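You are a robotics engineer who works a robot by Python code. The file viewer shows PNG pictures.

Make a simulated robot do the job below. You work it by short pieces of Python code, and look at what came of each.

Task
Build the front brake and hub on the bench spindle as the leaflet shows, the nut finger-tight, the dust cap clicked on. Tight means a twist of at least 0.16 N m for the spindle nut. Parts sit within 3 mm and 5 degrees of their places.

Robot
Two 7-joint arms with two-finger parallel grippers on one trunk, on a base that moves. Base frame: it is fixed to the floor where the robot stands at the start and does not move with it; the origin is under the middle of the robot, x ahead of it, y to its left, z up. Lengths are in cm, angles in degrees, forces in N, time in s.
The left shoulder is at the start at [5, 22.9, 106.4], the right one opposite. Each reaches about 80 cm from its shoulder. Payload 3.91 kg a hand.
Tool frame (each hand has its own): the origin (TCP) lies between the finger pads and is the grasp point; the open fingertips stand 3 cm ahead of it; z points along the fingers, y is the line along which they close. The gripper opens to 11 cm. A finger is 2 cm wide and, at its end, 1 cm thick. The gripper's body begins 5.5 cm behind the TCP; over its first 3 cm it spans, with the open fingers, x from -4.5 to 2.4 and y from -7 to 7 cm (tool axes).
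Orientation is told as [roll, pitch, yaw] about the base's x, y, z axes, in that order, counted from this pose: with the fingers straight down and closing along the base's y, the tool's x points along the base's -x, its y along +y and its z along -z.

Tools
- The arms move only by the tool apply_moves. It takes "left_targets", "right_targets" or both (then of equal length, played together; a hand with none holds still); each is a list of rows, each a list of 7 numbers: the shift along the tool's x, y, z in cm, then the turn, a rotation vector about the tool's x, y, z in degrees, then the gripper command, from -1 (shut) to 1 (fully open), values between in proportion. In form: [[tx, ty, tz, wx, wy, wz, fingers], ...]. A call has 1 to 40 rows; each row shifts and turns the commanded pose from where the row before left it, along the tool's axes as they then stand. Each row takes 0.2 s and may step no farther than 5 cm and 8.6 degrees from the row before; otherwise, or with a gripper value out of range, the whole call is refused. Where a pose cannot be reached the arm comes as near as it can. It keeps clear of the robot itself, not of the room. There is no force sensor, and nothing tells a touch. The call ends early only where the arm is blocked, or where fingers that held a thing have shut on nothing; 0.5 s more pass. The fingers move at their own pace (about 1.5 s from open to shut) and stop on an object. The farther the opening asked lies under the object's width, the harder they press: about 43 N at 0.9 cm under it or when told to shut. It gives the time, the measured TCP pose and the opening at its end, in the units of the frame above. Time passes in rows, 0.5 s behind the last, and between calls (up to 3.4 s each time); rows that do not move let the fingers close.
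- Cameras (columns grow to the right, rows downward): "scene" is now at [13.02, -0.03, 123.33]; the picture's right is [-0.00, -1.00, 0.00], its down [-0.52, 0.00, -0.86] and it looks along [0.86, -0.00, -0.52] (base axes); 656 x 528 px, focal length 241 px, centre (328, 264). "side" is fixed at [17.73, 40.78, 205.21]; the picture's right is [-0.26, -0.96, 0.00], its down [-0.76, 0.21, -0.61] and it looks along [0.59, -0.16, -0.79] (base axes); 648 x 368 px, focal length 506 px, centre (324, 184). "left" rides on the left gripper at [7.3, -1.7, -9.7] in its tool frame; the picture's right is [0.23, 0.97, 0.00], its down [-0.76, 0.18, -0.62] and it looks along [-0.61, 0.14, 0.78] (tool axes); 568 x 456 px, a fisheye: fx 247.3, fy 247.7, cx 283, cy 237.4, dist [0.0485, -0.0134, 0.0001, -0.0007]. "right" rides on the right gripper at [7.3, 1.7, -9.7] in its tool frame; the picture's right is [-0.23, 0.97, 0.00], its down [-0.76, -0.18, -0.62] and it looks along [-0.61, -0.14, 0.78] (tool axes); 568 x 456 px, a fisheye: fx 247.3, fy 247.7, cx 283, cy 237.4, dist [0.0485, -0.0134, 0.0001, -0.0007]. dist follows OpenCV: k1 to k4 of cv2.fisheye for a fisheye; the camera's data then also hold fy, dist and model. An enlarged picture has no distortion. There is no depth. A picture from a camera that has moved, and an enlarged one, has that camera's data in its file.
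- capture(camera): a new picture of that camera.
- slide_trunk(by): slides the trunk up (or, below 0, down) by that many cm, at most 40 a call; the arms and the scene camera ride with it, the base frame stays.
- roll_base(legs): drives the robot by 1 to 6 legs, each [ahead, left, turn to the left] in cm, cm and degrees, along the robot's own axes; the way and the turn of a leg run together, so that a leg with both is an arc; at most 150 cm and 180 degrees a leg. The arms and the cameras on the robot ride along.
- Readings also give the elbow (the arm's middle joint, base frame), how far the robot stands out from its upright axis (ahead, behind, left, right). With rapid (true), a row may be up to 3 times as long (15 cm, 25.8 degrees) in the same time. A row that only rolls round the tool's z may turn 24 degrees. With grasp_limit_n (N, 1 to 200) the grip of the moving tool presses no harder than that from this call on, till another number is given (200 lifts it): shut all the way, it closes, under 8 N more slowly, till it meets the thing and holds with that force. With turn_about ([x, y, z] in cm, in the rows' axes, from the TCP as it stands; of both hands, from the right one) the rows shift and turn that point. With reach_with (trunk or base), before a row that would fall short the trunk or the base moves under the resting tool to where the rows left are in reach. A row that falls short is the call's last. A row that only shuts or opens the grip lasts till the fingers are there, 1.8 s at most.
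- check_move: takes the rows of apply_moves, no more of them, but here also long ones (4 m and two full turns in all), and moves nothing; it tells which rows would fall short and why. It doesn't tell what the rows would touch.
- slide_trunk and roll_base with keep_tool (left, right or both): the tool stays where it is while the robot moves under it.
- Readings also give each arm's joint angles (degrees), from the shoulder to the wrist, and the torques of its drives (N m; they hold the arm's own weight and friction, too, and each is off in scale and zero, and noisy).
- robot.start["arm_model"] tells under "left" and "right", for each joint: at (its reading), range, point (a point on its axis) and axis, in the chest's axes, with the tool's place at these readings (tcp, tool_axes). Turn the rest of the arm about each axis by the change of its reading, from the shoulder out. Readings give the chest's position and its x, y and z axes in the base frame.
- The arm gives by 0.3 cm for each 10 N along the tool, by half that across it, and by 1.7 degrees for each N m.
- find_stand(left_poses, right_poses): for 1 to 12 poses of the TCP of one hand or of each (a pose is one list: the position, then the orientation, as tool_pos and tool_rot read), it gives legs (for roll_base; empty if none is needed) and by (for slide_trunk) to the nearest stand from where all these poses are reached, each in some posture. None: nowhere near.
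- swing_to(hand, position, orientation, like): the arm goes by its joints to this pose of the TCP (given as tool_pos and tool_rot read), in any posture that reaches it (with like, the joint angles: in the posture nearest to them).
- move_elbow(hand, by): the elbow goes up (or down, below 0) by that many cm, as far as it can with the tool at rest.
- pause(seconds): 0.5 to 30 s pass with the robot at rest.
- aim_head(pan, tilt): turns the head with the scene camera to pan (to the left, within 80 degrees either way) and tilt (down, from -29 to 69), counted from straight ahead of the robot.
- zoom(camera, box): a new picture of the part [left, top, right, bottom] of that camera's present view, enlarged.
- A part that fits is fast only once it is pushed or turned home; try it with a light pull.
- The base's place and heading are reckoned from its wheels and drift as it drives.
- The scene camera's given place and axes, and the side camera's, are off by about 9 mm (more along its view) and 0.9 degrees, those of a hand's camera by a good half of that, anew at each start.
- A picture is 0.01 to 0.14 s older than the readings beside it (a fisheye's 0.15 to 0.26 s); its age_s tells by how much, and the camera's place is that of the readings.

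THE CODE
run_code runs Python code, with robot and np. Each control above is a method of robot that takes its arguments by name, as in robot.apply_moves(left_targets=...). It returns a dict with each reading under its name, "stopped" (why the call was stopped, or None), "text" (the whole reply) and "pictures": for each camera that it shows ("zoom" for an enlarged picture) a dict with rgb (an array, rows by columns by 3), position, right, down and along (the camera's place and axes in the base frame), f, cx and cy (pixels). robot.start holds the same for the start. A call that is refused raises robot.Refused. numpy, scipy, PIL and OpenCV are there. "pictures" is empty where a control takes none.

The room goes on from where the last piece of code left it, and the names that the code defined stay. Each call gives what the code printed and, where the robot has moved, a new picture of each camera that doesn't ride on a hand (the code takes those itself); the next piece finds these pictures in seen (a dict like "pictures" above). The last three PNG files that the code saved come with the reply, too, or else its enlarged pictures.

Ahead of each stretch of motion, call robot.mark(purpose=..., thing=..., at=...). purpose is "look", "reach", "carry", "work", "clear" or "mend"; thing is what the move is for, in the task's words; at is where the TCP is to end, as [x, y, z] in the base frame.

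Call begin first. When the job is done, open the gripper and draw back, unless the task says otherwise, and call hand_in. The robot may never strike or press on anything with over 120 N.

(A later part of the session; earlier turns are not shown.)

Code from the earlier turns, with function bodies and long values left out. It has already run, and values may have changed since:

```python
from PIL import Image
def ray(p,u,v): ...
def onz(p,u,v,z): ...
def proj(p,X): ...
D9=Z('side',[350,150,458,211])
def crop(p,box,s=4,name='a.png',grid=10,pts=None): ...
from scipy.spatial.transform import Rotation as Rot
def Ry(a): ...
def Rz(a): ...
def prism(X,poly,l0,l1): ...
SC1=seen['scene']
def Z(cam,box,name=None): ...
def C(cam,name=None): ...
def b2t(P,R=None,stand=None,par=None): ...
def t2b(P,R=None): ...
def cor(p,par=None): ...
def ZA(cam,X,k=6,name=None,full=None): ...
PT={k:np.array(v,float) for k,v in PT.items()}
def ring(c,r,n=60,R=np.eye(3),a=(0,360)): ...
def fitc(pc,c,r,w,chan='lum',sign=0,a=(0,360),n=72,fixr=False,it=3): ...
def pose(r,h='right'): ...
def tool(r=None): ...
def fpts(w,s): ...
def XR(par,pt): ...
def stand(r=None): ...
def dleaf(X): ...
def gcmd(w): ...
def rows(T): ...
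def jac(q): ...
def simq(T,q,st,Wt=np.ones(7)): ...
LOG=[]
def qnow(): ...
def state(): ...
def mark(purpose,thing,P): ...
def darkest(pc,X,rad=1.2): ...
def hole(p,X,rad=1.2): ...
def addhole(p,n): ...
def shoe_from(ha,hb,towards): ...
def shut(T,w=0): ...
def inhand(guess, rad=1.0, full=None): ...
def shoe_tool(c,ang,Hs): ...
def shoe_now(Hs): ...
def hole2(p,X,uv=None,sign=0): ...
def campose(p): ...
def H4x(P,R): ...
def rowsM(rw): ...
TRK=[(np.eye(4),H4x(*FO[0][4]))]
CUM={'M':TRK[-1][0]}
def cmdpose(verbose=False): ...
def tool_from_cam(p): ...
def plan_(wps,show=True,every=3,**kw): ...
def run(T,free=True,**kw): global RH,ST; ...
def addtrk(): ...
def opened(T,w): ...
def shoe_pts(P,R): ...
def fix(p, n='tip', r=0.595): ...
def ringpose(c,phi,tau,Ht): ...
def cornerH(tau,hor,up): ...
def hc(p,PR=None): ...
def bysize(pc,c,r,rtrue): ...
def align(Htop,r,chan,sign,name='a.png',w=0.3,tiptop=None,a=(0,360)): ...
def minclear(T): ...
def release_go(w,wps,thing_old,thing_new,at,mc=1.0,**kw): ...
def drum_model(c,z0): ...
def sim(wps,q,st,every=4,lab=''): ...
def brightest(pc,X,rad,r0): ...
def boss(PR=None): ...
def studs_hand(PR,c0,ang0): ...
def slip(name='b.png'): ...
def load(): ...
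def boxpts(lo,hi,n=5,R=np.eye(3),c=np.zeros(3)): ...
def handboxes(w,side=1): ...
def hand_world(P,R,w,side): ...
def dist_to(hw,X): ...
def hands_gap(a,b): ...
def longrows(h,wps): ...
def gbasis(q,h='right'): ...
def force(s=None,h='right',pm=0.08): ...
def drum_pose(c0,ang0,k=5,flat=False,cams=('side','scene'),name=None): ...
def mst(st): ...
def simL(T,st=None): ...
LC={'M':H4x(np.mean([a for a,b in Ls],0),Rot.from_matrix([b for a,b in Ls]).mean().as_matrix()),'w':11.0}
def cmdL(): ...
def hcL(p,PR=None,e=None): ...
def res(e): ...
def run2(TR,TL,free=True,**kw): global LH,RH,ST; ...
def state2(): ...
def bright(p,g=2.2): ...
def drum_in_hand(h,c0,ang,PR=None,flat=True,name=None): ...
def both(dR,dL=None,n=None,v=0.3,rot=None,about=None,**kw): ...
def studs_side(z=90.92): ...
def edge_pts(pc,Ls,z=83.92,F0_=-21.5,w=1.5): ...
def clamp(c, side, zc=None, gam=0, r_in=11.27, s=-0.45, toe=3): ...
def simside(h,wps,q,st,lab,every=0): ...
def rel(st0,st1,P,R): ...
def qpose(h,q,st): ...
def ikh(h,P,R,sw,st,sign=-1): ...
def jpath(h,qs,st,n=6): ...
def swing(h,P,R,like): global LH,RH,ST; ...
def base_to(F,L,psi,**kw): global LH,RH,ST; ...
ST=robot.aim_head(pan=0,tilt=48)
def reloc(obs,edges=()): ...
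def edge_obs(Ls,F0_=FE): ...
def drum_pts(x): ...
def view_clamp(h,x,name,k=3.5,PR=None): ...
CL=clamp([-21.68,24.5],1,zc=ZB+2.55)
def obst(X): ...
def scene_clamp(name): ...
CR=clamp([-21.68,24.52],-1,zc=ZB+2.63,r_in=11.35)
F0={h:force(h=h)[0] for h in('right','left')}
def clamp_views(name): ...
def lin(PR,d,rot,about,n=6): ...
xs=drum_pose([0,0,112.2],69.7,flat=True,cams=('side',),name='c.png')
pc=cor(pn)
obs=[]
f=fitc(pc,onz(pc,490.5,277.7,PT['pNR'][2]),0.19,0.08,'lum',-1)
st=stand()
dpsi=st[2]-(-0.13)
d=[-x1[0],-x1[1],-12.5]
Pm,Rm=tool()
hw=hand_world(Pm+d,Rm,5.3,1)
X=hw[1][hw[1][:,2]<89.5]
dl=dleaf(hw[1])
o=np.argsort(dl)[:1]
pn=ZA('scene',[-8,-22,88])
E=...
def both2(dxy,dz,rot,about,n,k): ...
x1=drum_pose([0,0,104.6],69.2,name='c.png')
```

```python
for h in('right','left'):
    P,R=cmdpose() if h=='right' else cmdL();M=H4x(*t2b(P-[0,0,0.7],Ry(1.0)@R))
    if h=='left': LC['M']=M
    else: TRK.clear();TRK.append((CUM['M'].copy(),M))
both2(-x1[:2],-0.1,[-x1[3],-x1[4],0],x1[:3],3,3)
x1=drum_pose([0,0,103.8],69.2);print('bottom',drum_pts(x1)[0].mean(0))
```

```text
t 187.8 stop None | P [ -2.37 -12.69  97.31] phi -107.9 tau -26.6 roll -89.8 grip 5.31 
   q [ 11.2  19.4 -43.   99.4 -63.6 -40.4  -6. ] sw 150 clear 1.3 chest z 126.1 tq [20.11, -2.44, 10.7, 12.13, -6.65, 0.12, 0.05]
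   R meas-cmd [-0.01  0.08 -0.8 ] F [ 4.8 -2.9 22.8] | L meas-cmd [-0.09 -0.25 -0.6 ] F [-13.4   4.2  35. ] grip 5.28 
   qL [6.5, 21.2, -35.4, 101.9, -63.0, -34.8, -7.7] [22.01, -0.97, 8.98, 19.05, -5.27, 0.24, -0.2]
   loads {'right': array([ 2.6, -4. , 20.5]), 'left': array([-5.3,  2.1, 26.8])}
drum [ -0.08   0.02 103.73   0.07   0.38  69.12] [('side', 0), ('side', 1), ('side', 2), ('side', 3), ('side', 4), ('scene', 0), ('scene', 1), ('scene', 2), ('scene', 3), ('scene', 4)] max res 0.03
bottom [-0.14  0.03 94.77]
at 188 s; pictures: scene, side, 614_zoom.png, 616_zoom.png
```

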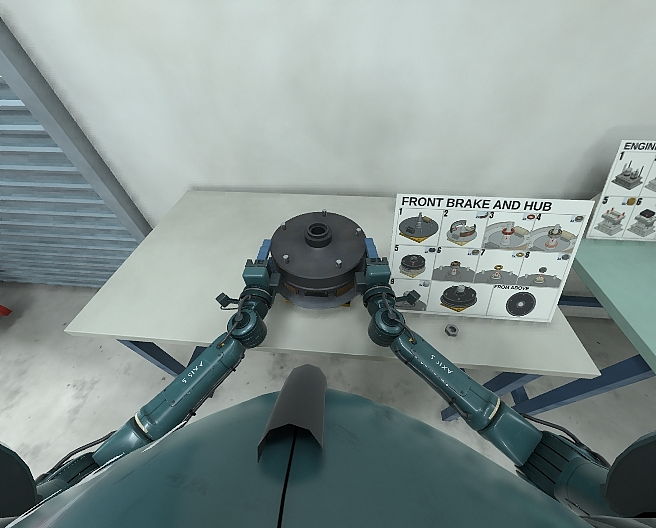

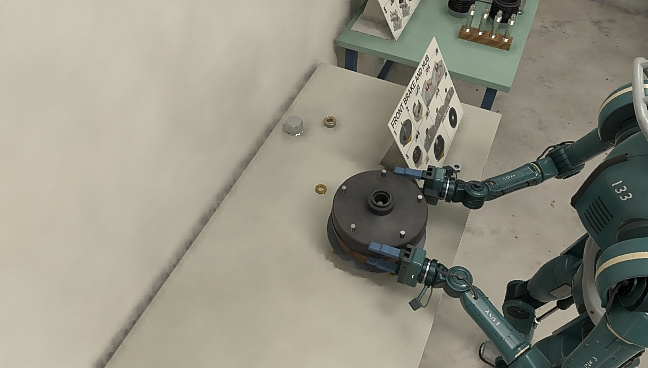

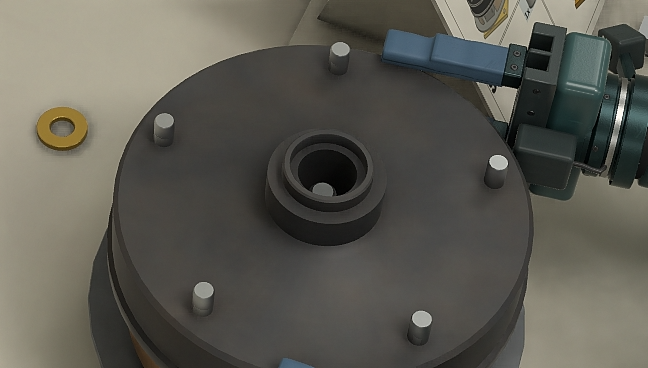

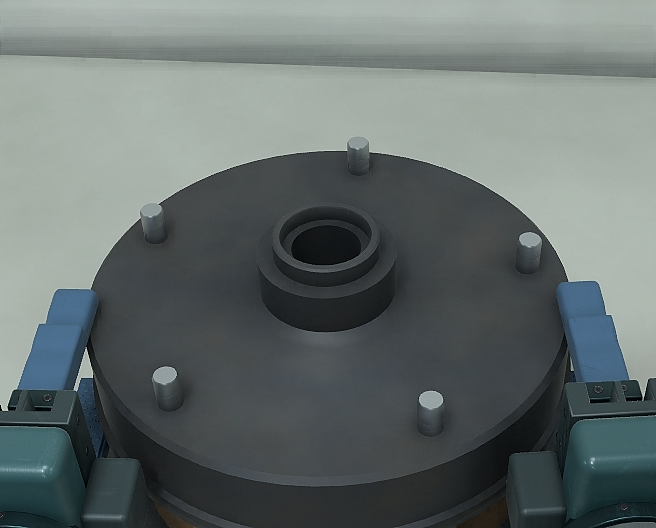

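```python
both2([0.1,-0.02],-2.3,[0,-0.4,0],x1[:3],9,3)
x1=drum_pose([0,0,101.45],69.1,name='c.png');print('bottom',drum_pts(x1)[0].mean(0));clamp_views('a.png')
```

```text
t 189.8 stop None | P [ -2.18 -12.79  95.2 ] phi 84.7 tau 166.0 roll -89.6 grip 5.31 
   q [ 10.7  18.6 -43.2  95.  -70.2 -38.8   0.6] sw 150 clear 1.1 chest z 126.1 tq [20.85, -2.79, 10.25, 12.2, -6.37, -0.97, 0.1]
   R meas-cmd [ 0.05  0.02 -0.69] F [ 5.5 -2.  22.7] | L meas-cmd [-0.15 -0.27 -0.52] F [-18.8   4.7  36.7] grip 5.28 
   qL [5.5, 19.5, -35.0, 97.2, -71.6, -32.8, 0.3] [20.75, -0.72, 8.1, 20.03, -5.04, -0.63, -0.23]
   loads {'right': array([ 3.3, -3.1, 20.4]), 'left': array([-10.7,   2.6,  28.5])}
drum [ -0.04   0.01 101.53  -0.14  -0.18  69.31] [('side', 0), ('side', 1), ('side', 2), ('side', 3), ('side', 4), ('scene', 0), ('scene', 1), ('scene', 2), ('scene', 3), ('scene', 4)] max res 0.02
bottom [-0.02 -0.01 92.57]
at 190 s; pictures: scene, side, c.png, a.png
```

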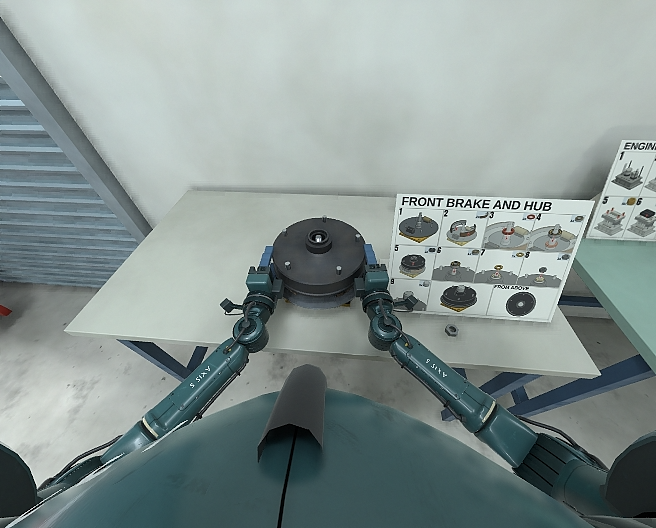

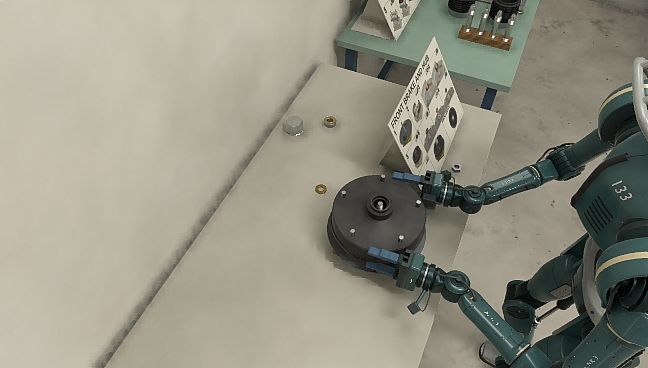

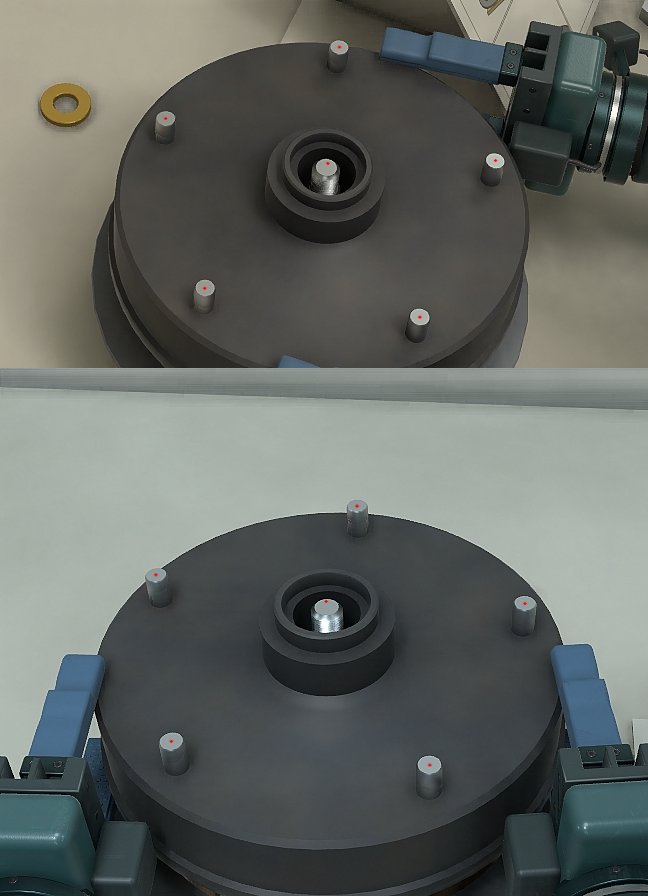

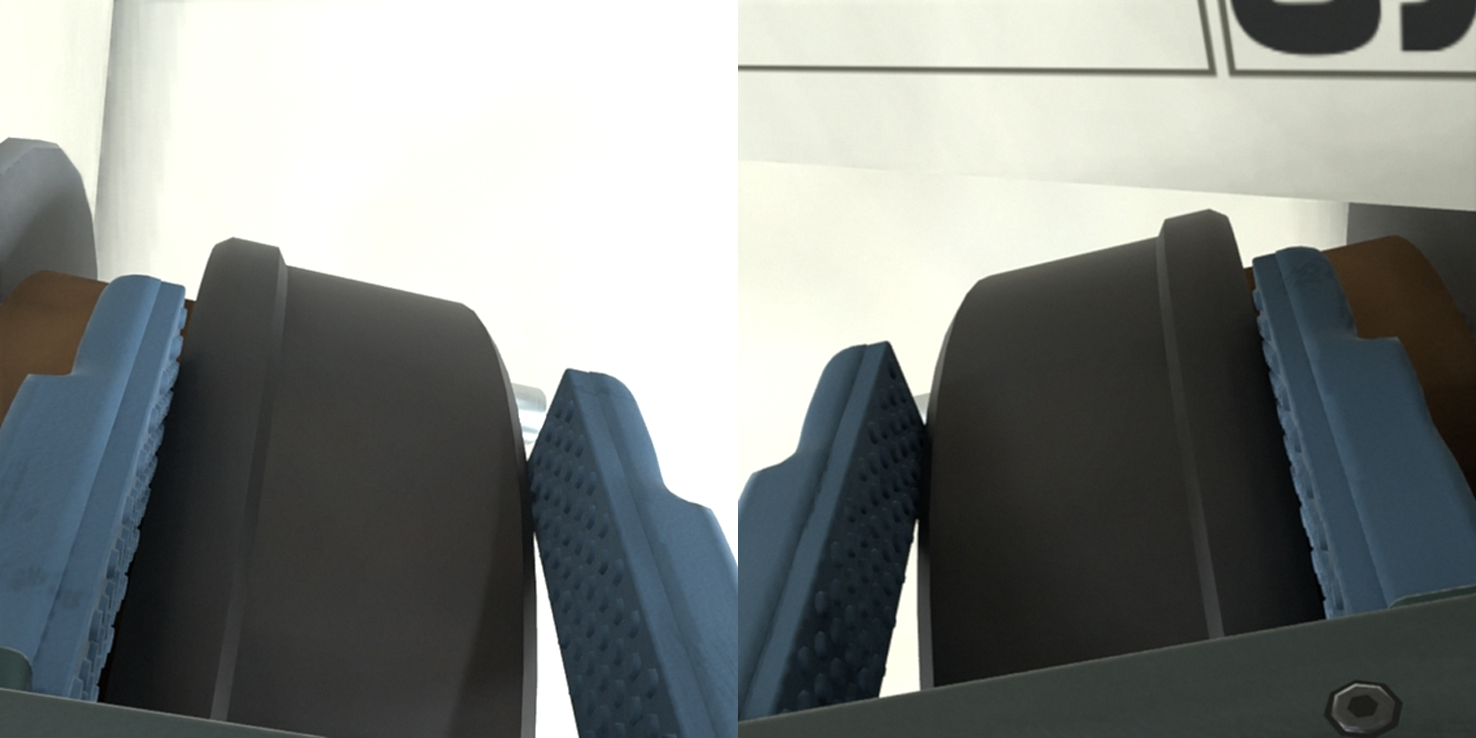

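```python
both2([0.03,0.0],-1.6,[0.1,0.1,0],x1[:3],8,3)
x1=drum_pose([0,0,99.95],69.3,name='c.png');print('bottom',drum_pts(x1)[0].mean(0))
Image.fromarray(np.hstack([bright(Z('left',[120,110,380,318]),1.4)['rgb'],bright(Z('right',[190,110,450,318]),1.4)['rgb']]).astype(np.uint8)).save('a.png')
```

```text
t 191.7 stop None | P [ -2.3  -12.89  93.59] phi 106.8 tau -171.9 roll -89.3 grip 5.31 
   q [ 10.4  18.2 -43.6  91.9 -74.7 -38.4   5.7] sw 150 clear 1.0 chest z 126.1 tq [19.86, -2.64, 9.21, 12.19, -6.12, -1.71, 0.11]
   R meas-cmd [-0.15 -0.1  -0.61] F [ 1.9 -2.6 22.4] | L meas-cmd [-0.18 -0.39 -0.51] F [-11.3   2.5  32.5] grip 5.28 
   qL [5.5, 18.8, -35.4, 94.2, -76.8, -32.3, 5.5] [20.9, -1.69, 7.19, 17.76, -4.92, -1.4, -0.28]
   loads {'right': array([-0.3, -3.7, 20.1]), 'left': array([-3.2,  0.4, 24.3])}
drum [ -0.08  -0.15 100.01   0.07  -0.22  69.17] [('side', 0), ('side', 1), ('side', 2), ('side', 3), ('side', 4), ('scene', 0), ('scene', 1), ('scene', 2), ('scene', 3), ('scene', 4)] max res 0.04
bottom [-0.05 -0.14 91.05]
at 192 s; pictures: scene, side, c.png, a.png
```

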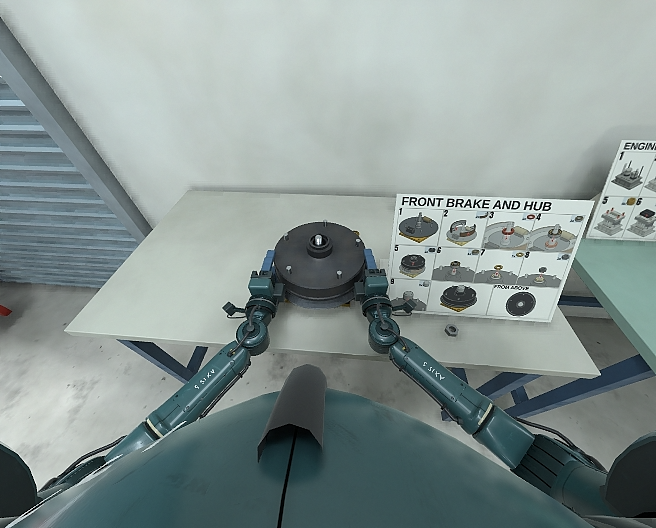

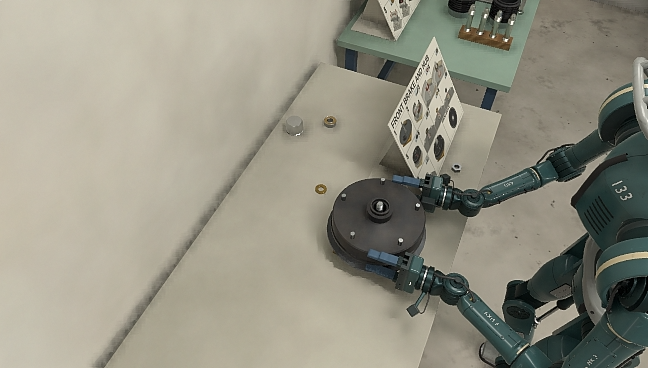

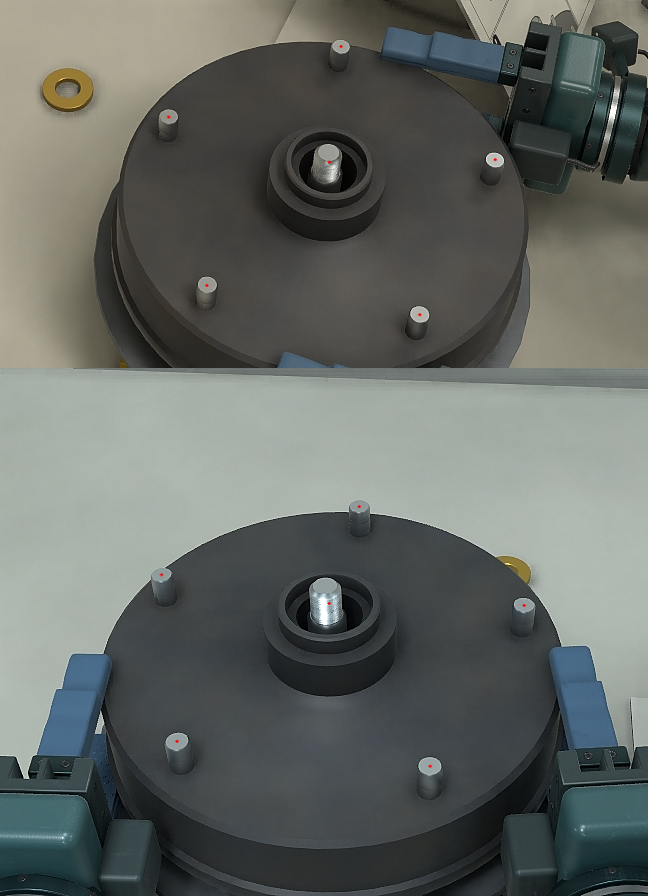

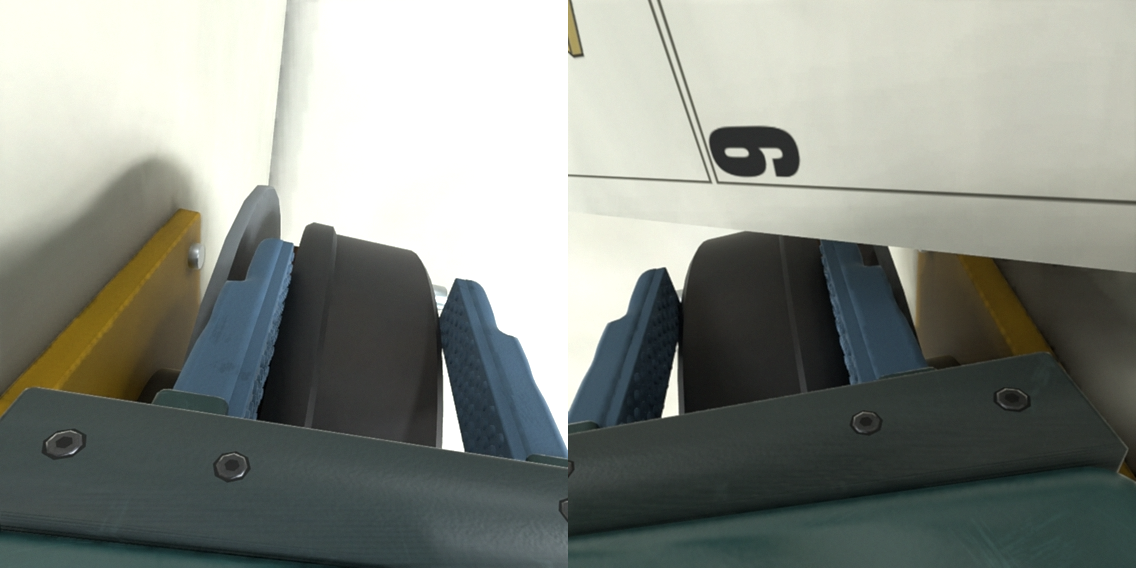

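```python
import inspect
state2()
```

```text
t 191.7 stop None | P [ -2.3  -12.89  93.59] phi 106.8 tau -171.9 roll -89.3 grip 5.31 
   q [ 10.4  18.2 -43.6  91.9 -74.7 -38.4   5.7] sw 150 clear 1.0 chest z 126.1 tq [19.86, -2.64, 9.21, 12.19, -6.12, -1.71, 0.11]
   R meas-cmd [-0.15 -0.1  -0.61] F [ 1.9 -2.6 22.4] | L meas-cmd [-0.18 -0.39 -0.51] F [-11.3   2.5  32.5] grip 5.28 
   qL [5.5, 18.8, -35.4, 94.2, -76.8, -32.3, 5.5] [20.9, -1.69, 7.19, 17.76, -4.92, -1.4, -0.28]
at 192 s; pictures: none, as the robot has not moved
```

```python
x1=drum_pose(x1[:3],x1[5],name='dp.png')
clamp_views('cv.png')
print(cmdpose(),cmdL())
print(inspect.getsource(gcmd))
Image.fromarray(np.hstack([bright(C('left'),1.3)['rgb'],bright(C('right'),1.3)['rgb']])).save('hh.png')
```

```text
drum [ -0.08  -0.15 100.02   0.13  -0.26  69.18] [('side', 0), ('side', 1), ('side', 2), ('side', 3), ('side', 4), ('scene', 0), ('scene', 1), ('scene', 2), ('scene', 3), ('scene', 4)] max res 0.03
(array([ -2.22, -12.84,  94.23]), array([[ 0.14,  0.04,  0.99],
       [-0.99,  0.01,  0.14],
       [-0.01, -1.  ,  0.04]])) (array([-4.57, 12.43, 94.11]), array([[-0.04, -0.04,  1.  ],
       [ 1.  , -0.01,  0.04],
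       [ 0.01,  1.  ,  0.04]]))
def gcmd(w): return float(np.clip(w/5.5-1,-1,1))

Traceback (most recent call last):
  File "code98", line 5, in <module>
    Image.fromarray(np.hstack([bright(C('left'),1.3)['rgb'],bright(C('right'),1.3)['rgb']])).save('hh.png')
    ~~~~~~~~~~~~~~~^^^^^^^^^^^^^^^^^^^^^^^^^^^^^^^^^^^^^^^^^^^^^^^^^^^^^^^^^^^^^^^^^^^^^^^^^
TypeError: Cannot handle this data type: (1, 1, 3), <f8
at 192 s; pictures: dp.png, cv.png
```

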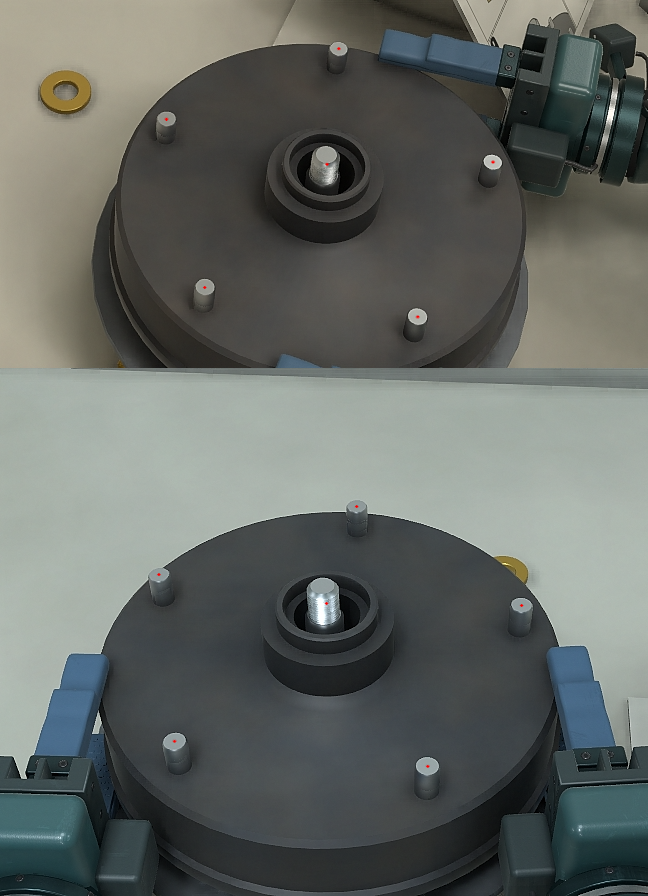

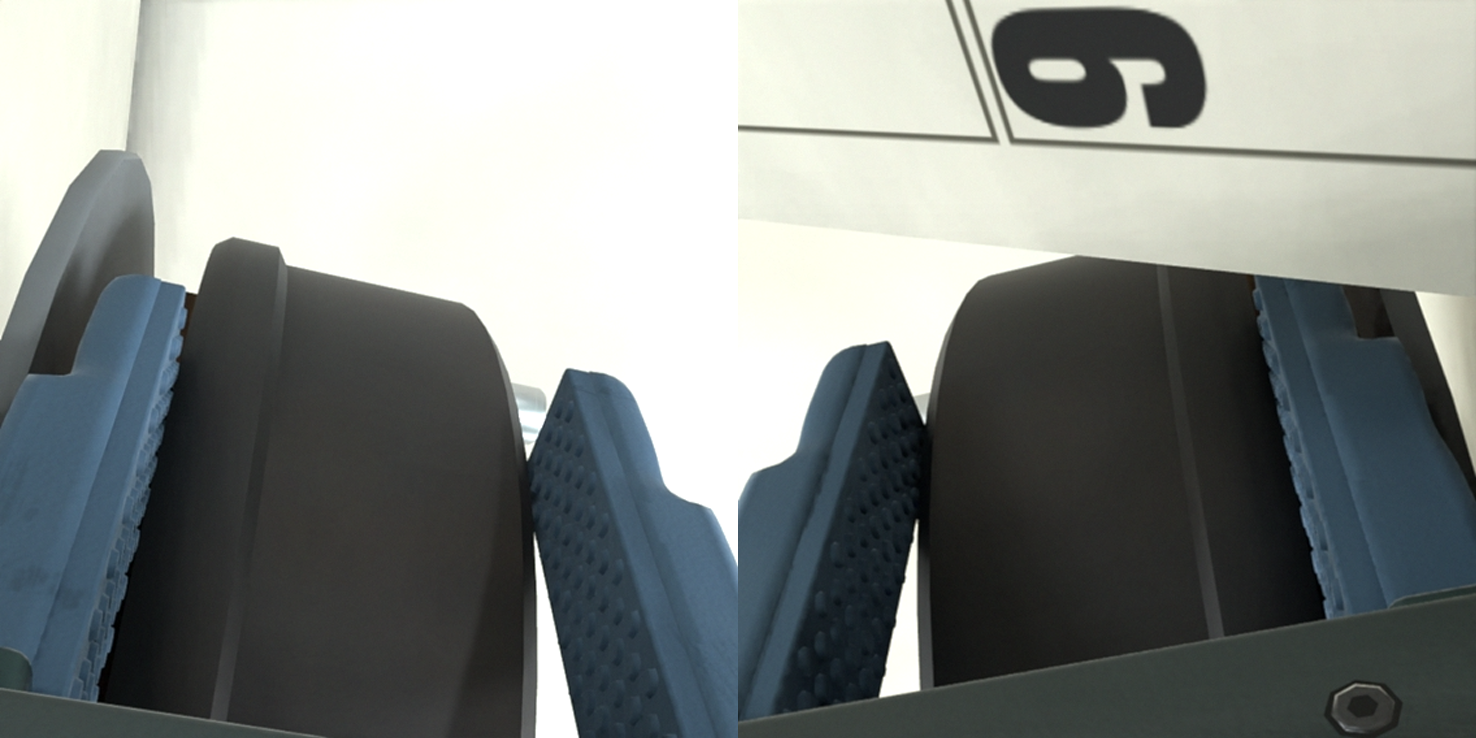

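```python
print([(round(l[3]['time'],1) if 'time' in l[3] else None,l[3]['stopped']) for l in LOG if l[3]['stopped']])
def both3(dxy,dz,rot,about,n,k,w):
    s=np.linspace(0,1,n+1);sz=s*s*(3-2*s);u=np.clip(s*n/k,0,1);sx=u*u*(3-2*u);Ts=[]
    for P,R in(cmdpose(),cmdL()):
        T=[]
        for a,b in zip(sx,sz):
            Q=Rot.from_rotvec(np.radians(rot)*a).as_matrix();T.append((about+Q@(P-about)+[a*dxy[0],a*dxy[1],b*dz],Q@R,w))
        Ts.append(T)
    run2(*Ts,free=False);print('   loads',{h:force(h=h)[0]-F0[h] for h in F0})
mark('carry','brake drum',cmdpose()[0]+[0.08,0.15,-0.2])
both3((0.08,0.15),-0.2,(0,0,0),np.array([0,0,93.6]),4,3,0)
x1=drum_pose(x1[:3],x1[5],name='dp.png')
clamp_views('cv.png')
```

```text
[(90.1, 'stopped in row 6 (right hand): the held thing left the tool; the commanded pose is now the measured one')]
t 192.7 stop None | P [ -2.25 -12.83  93.57] phi 98.7 tau -180.0 roll -89.2 grip 5.31 
   q [ 10.6  18.  -43.7  91.5 -75.1 -38.4   6.1] sw 150 clear 1.0 chest z 126.1 tq [18.0, -2.19, 9.19, 10.59, -5.54, -1.88, 0.17]
   R meas-cmd [-0.13 -0.16 -0.51] F [ 2.  -3.4 19. ] | L meas-cmd [-0.21 -0.39 -0.21] F [-15.1   7.4  30.9] grip 5.31 
   qL [5.6, 18.9, -35.4, 93.8, -77.6, -32.2, 6.4] [19.17, 1.03, 8.31, 16.59, -4.12, -2.18, -0.33]
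   loads {'right': array([-0.2, -4.5, 16.7]), 'left': array([-7. ,  5.3, 22.7])}
drum [ -0.05  -0.05 100.     0.11  -0.42  69.18] [('side', 0), ('side', 1), ('side', 2), ('side', 3), ('side', 4), ('scene', 0), ('scene', 1), ('scene', 2), ('scene', 3), ('scene', 4)] max res 0.02
at 193 s; pictures: scene, side, dp.png, cv.png
```

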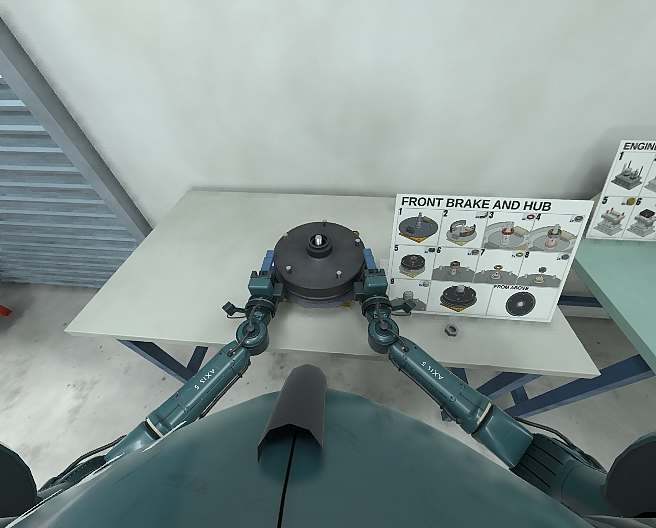

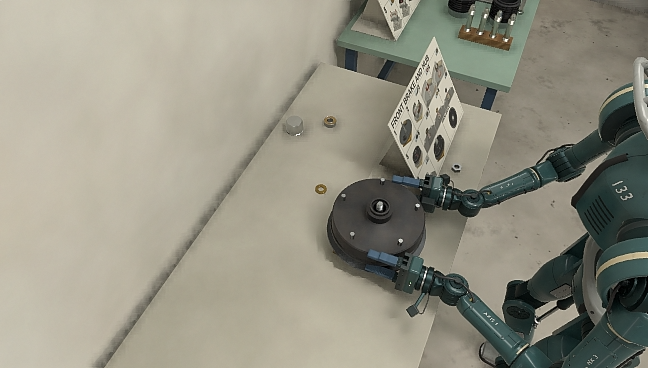

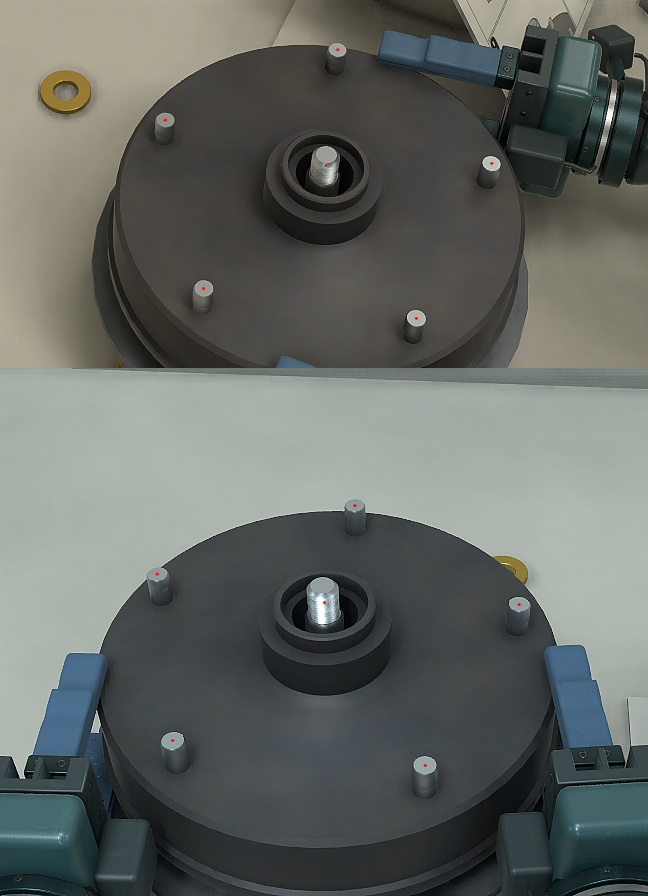

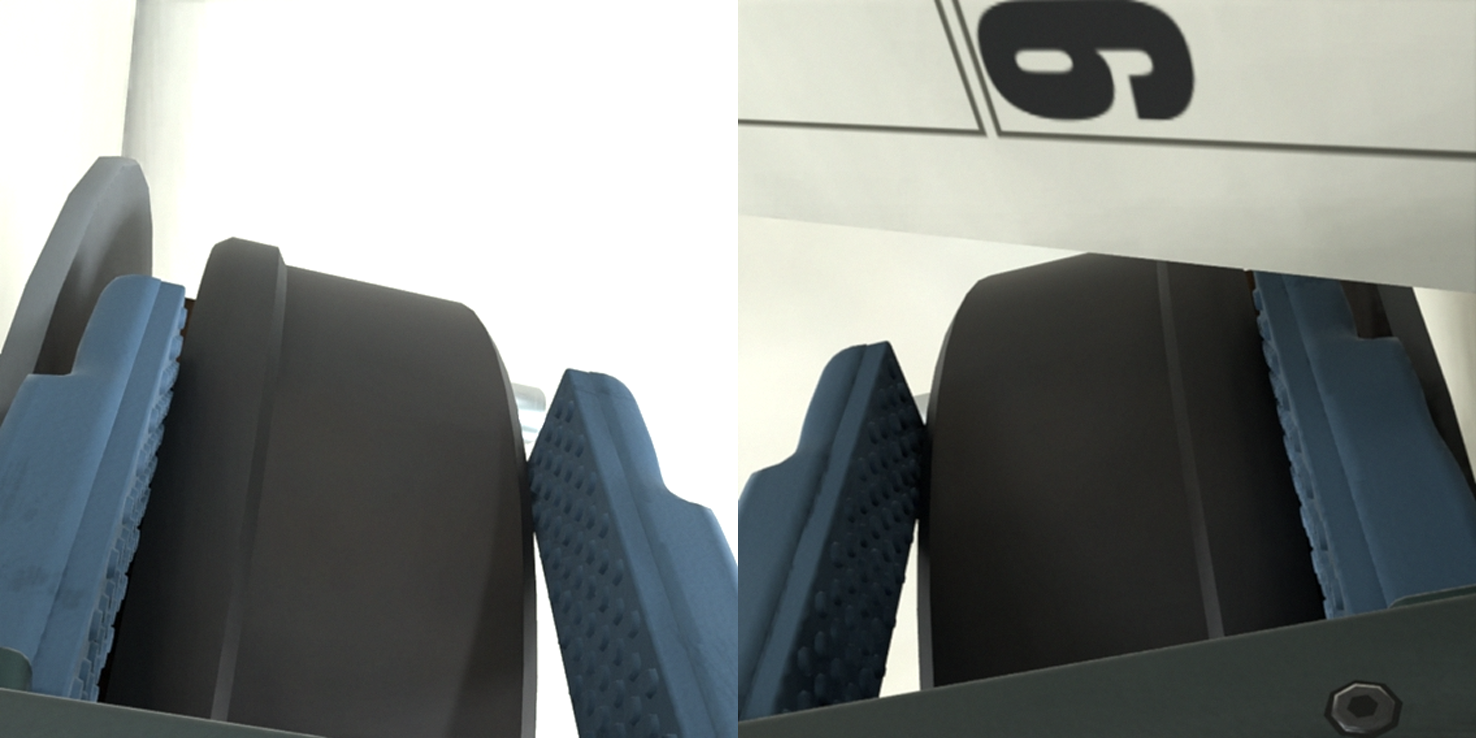

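```python
PR,RR=tool();PL,RL=b2t(*pose(ST,'left'))
ims=[]
for P,R,s in((PL,RL,1),(PR,RR,-1)):
    X=P+[0,0,3]
    pc=cor(ZA('scene',X,9))
    up=np.array([P+R@[x,s*(2.65+d),z] for x in(-1,1) for d,z in((0,3),(1,3),(1.6,1.1),(1.6,-4.2),(0,-4.2))])
    lo=np.array([P+R@[x,-s*(2.65),z] for x in(-1,1) for z in(3,1,-1,-3,-4.2)])
    r1=ring(x1[:3]-[0,0,3.6],12.0,240);r2=ring(x1[:3]-[0,0,8.96],12.4,240)
    print([round(float(np.hypot(*(p-x1[:3])[:2])),2) for p in lo[:5]],lo[0])
    ims.append(crop(bright(pc,1.6),[0,0,656,pc['rgb'].shape[0]],1.1,None,0,[proj(pc,up),proj(pc,lo),proj(pc,r1),proj(pc,r2)]))
Image.fromarray(np.hstack(ims)).save('a.png')
a=ZA('scene',np.array([-8,-17,89.]),6,'b.png');b=ZA('side',np.array([-8,-17,91.]),6,'c.png')
```

```text
[11.41, 11.76, 12.43, 13.36, 14.03] [-1.57 11.26 91.03]
[11.36, 11.71, 12.39, 13.33, 14.0] [  0.6  -11.39  90.96]
at 193 s; pictures: a.png, b.png, c.png
```

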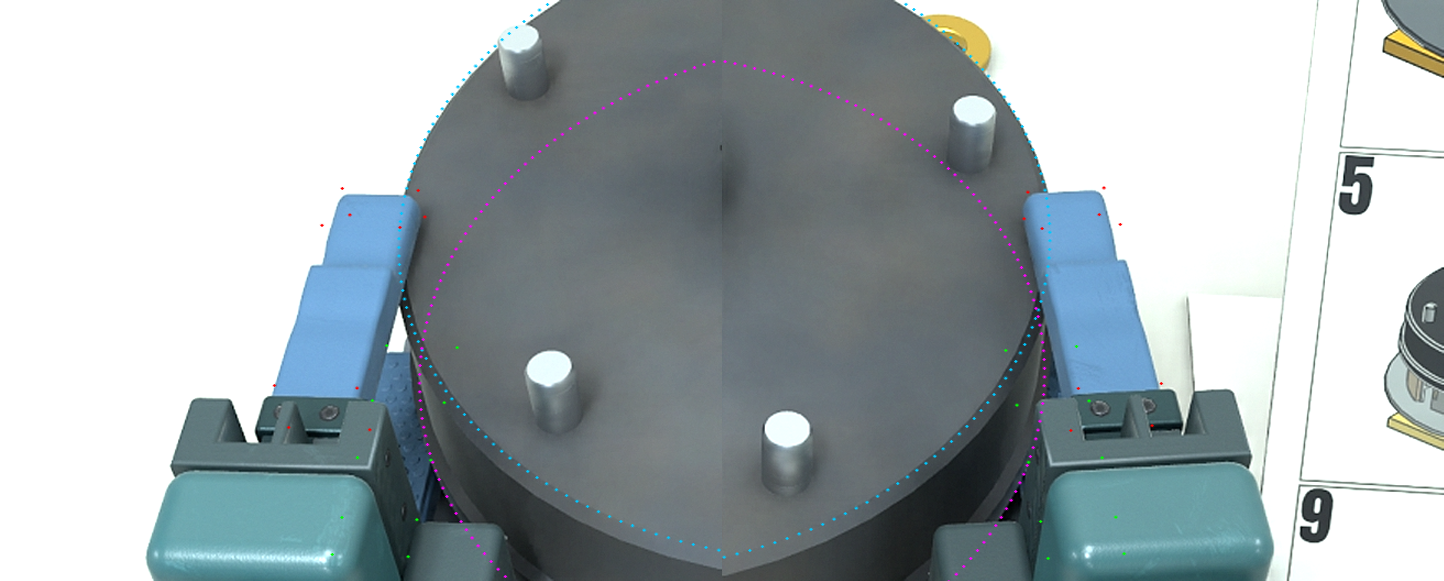

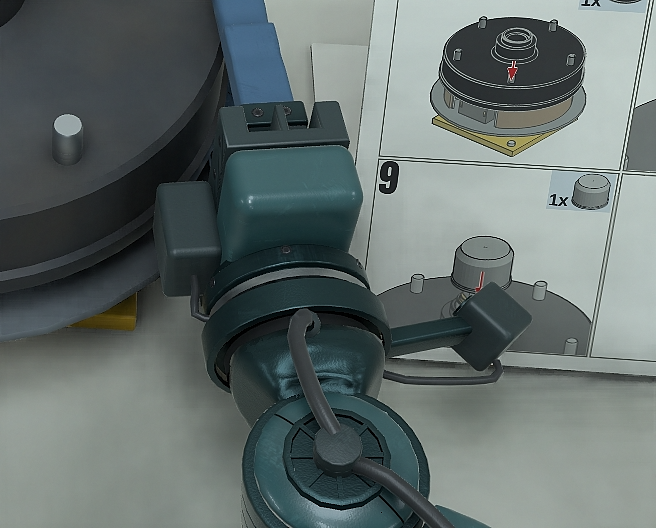

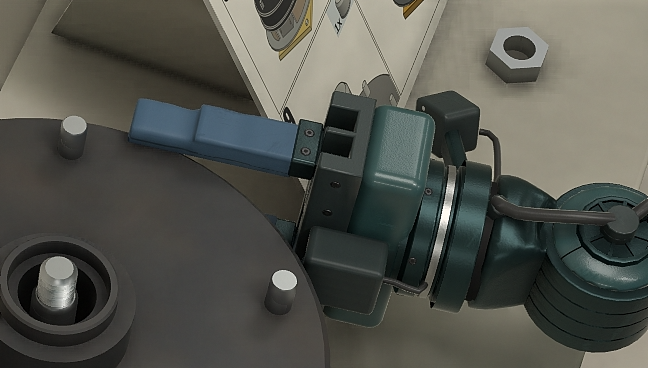

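```python
pa,pb=cor(a),cor(b)
# leaflet's left edge as intersection of two planes
def plane(pc,u1,u2):
    o,d1=ray(pc,*u1);o,d2=ray(pc,*u2);n=np.cross(d1,d2);n/=np.linalg.norm(n);return n,n@o
n1,k1=plane(pa,(375,0),(364,140));n2,k2=plane(pb,(205,0),(277,117))
for z in(86,88,92,96,100): print(z,np.linalg.solve([n1,n2,[0,0,1]],[k1,k2,z]))
def dleaf2(X): return prism(X,[(-10.7,84.1),(-10.2,83.9),(5.6,110.3),(5.1,110.6)],-60.2,-17.9)
def yawabout(P,R,c,a,d=(0,0,0)):
    c=np.array([c[0],c[1],P[2]]);return c+Rz(a)@(P-c)+d,Rz(a)@R
def relplan(P,R,s):
    # s=-1 right, +1 left
    c1=P+R@[-0.5,0,-11.5];P1,R1=yawabout(P,R,c1,s*8.4)
    c2=P1+R1@[2.4,0,-6.5];P2,R2=yawabout(P1,R1,c2,s*7,-1.2*R[:,2]*[1,1,0])
    return [(P,R,5.0),(P1,R1,5.0),(P2,R2,5.8)]
TRr=relplan(*cmdpose(),-1);TLr=relplan(*cmdL(),1)
for T,side in((TRr,1),(TLr,-1)):
    for P,R,w in T:
        P=P-[0,0,0.4]
        pts=hand_world(P,R,w,side)[1];low=pts[(pts[:,2]<96.5)&(pts[:,2]>89.5)];body=low[(low-P)@R[:,2]<-5.4]
        lo=np.array([P+R@[-1,side*2.65,z] for z in(3,1,-1,-3)])
        print(P,'leaf %.2f'%dleaf2(pts).min(),'finger r',np.hypot(*lo[:,:2].T),'body r %.2f'%np.hypot(*body[:,:2].T).min(),lo[0])
print(robot.check_move(right_targets=rows(TRr),left_targets=rows(TLr))['text'])
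```

```text
86 [ -9.94 -18.22  86.  ]
88 [ -8.6  -18.16  88.  ]
92 [ -5.92 -18.04  92.  ]
96 [ -3.24 -17.92  96.  ]
100 [ -0.56 -17.8  100.  ]
[ -2.14 -12.69  93.63] leaf 1.87 finger r [11.26 11.58 12.22 13.14] body r 12.78 [  0.79 -11.23  91.12]
[ -2.1  -14.37  93.63] leaf 1.17 finger r [13.4  13.39 13.68 14.25] body r 12.89 [  1.01 -13.36  91.12]
[ -3.04 -15.36  93.63] leaf 0.86 finger r [14.73 14.59 14.73 15.13] body r 13.31 [  0.17 -14.73  91.12]
[-4.49 12.58 93.51] leaf 26.02 finger r [11.82 12.13 12.75 13.64] body r 13.14 [-1.34 11.74 90.98]
[-4.75 14.25 93.51] leaf 26.66 finger r [13.95 13.94 14.21 14.76] body r 13.28 [-1.52 13.87 90.98]
[-5.86 15.04 93.51] leaf 26.56 finger r [15.28 15.14 15.26 15.64] body r 13.70 [-2.6  15.06 90.98]
every row is in reach
at 193 s; pictures: scene, side
```

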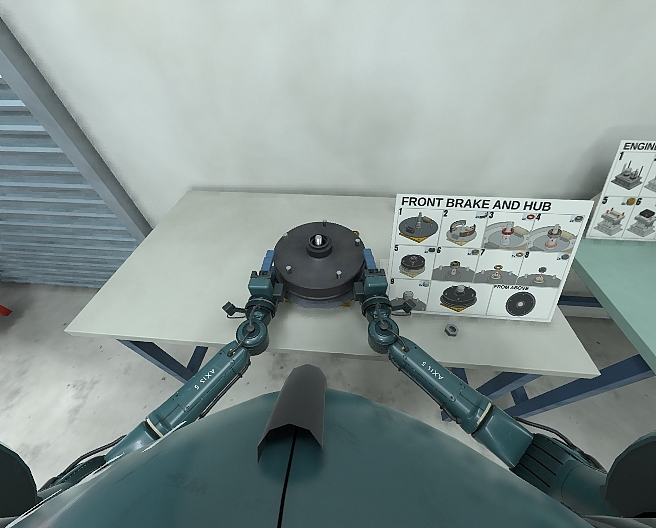

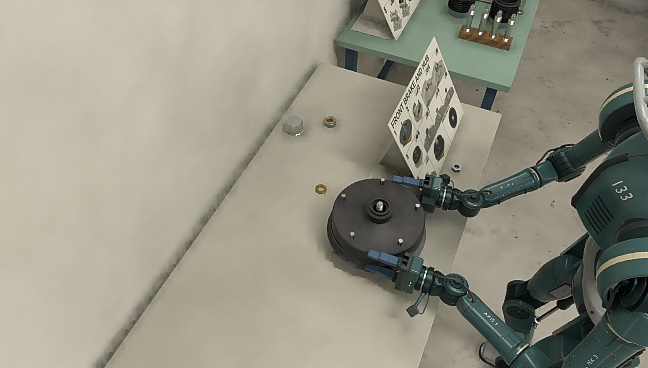

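```python
mark('clear','brake drum',TRr[-1][0])
P,R=cmdpose();Pl,Rl=cmdL()
run2([(P,R,0),(P,R,5.0)],[(Pl,Rl,0),(Pl,Rl,5.0)],free=False)
print({h:force(h=h)[0]-F0[h] for h in F0})
x1=drum_pose(x1[:3],x1[5])
```

```text
t 193.8 stop None | P [ -2.19 -12.85  93.56] phi -114.9 tau -33.7 roll -89.6 grip 5.34 
   q [ 10.5  17.9 -43.3  92.  -72.6 -38.1   3.8] sw 151 clear 1.1 chest z 126.1 tq [19.06, -2.55, 8.5, 10.63, -5.56, -1.27, 0.09]
   R meas-cmd [-0.05 -0.15 -0.49] F [ 5.  -1.  18.5] | L meas-cmd [-0.24 -0.28 -0.3 ] F [-13.7   5.8  29.7] grip 5.34 
   qL [5.6, 19.1, -35.4, 93.9, -77.5, -32.1, 5.9] [19.13, 0.48, 7.41, 16.17, -4.09, -2.05, -0.08]
{'right': array([ 2.8, -2.1, 16.2]), 'left': array([-5.6,  3.7, 21.5])}
drum [ 0.19  0.   99.92  0.1   1.52 69.46] [('side', 0), ('side', 1), ('side', 2), ('side', 3), ('side', 4), ('scene', 0), ('scene', 1), ('scene', 2), ('scene', 3), ('scene', 4)] max res 0.03
at 194 s; pictures: scene, side, 670_zoom.png, 672_zoom.png
```

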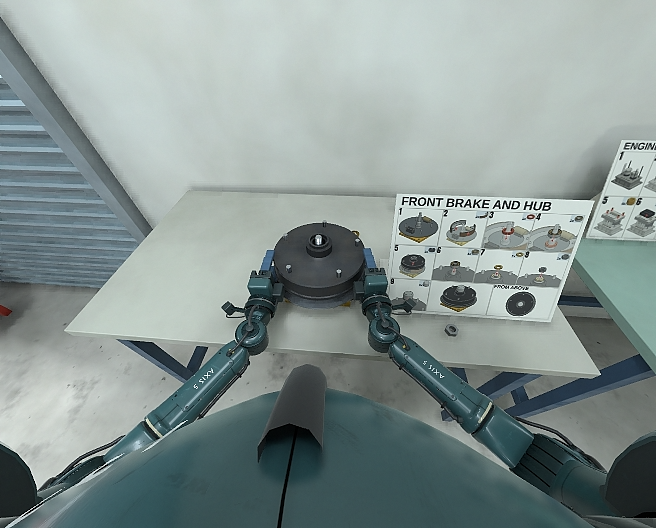

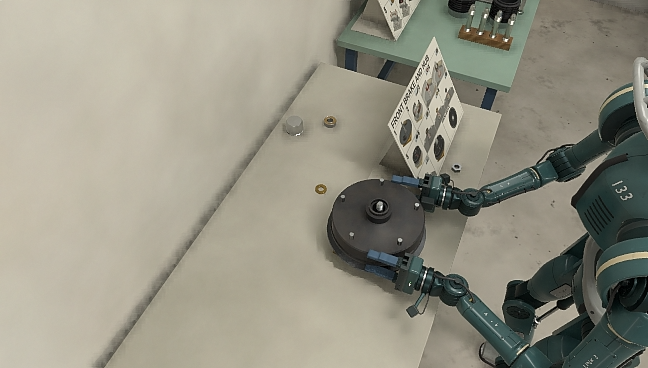

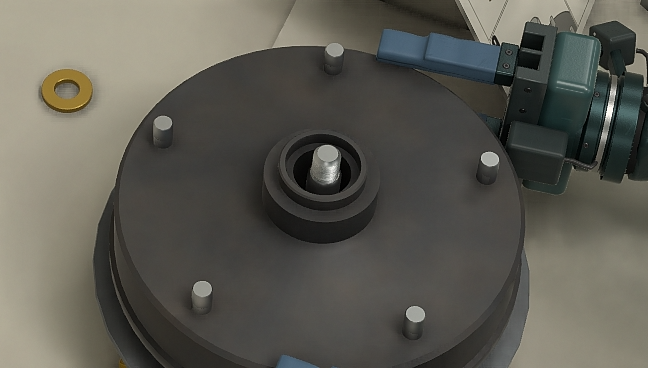

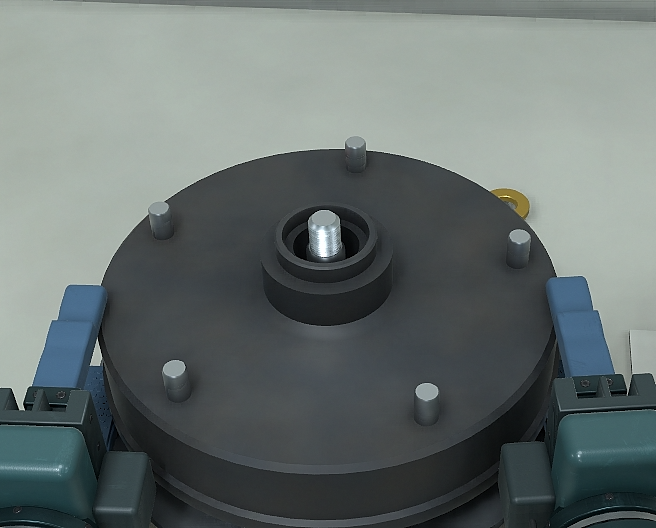

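```python
def relplan(P,R,s):
    c1=P+R@[-0.5,0,-11.5];P1,R1=yawabout(P,R,c1,s*8.4)
    c2=P1+R1@[2.4,0,-6.5];P2,R2=yawabout(P1,R1,c2,s*7,-1.4*R[:,2]*[1,1,0])
    return [(P,R,5.0),(P1,R1,5.0),(P2,R2,5.9)]
TRr=relplan(*cmdpose(),-1);TLr=relplan(*cmdL(),1)
mark('clear','brake drum',TRr[-1][0])
run2(TRr,TLr,free=False)
print(ST['stopped'],{h:force(h=h)[0]-F0[h] for h in F0})
x2=drum_pose([0,0,98.8],x1[5],name='dp.png')
clamp_views('cv.png')
```

```text
t 195.7 stop None | P [ -3.6  -15.43  94.18] phi 83.1 tau 180.0 roll -88.2 grip 5.9 
   q [  7.5  12.1 -40.8  91.2 -79.1 -52.1   2.7] sw 160 clear 0.2 chest z 126.0 tq [7.35, -0.93, 2.45, 3.94, -1.25, -0.03, 0.02]
   R meas-cmd [-0.4  -0.05  0.13] F [-0.3  0.3 -0.7] | L meas-cmd [-0.5  -0.17  0.23] F [-6.4 -0.5  4.3] grip 5.87 
   qL [3.0, 13.7, -33.3, 94.3, -80.3, -46.3, 2.1] [7.12, -1.43, 1.95, 6.01, -0.73, -0.09, -0.08]
None {'right': array([-2.5, -0.8, -3. ]), 'left': array([ 1.7, -2.6, -3.9])}
drum [ 0.03  0.13 98.59 -0.03  0.27 68.09] [('side', 0), ('side', 1), ('side', 2), ('side', 3), ('side', 4), ('scene', 0), ('scene', 1), ('scene', 2), ('scene', 3), ('scene', 4)] max res 0.03
at 196 s; pictures: scene, side, dp.png, cv.png
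```

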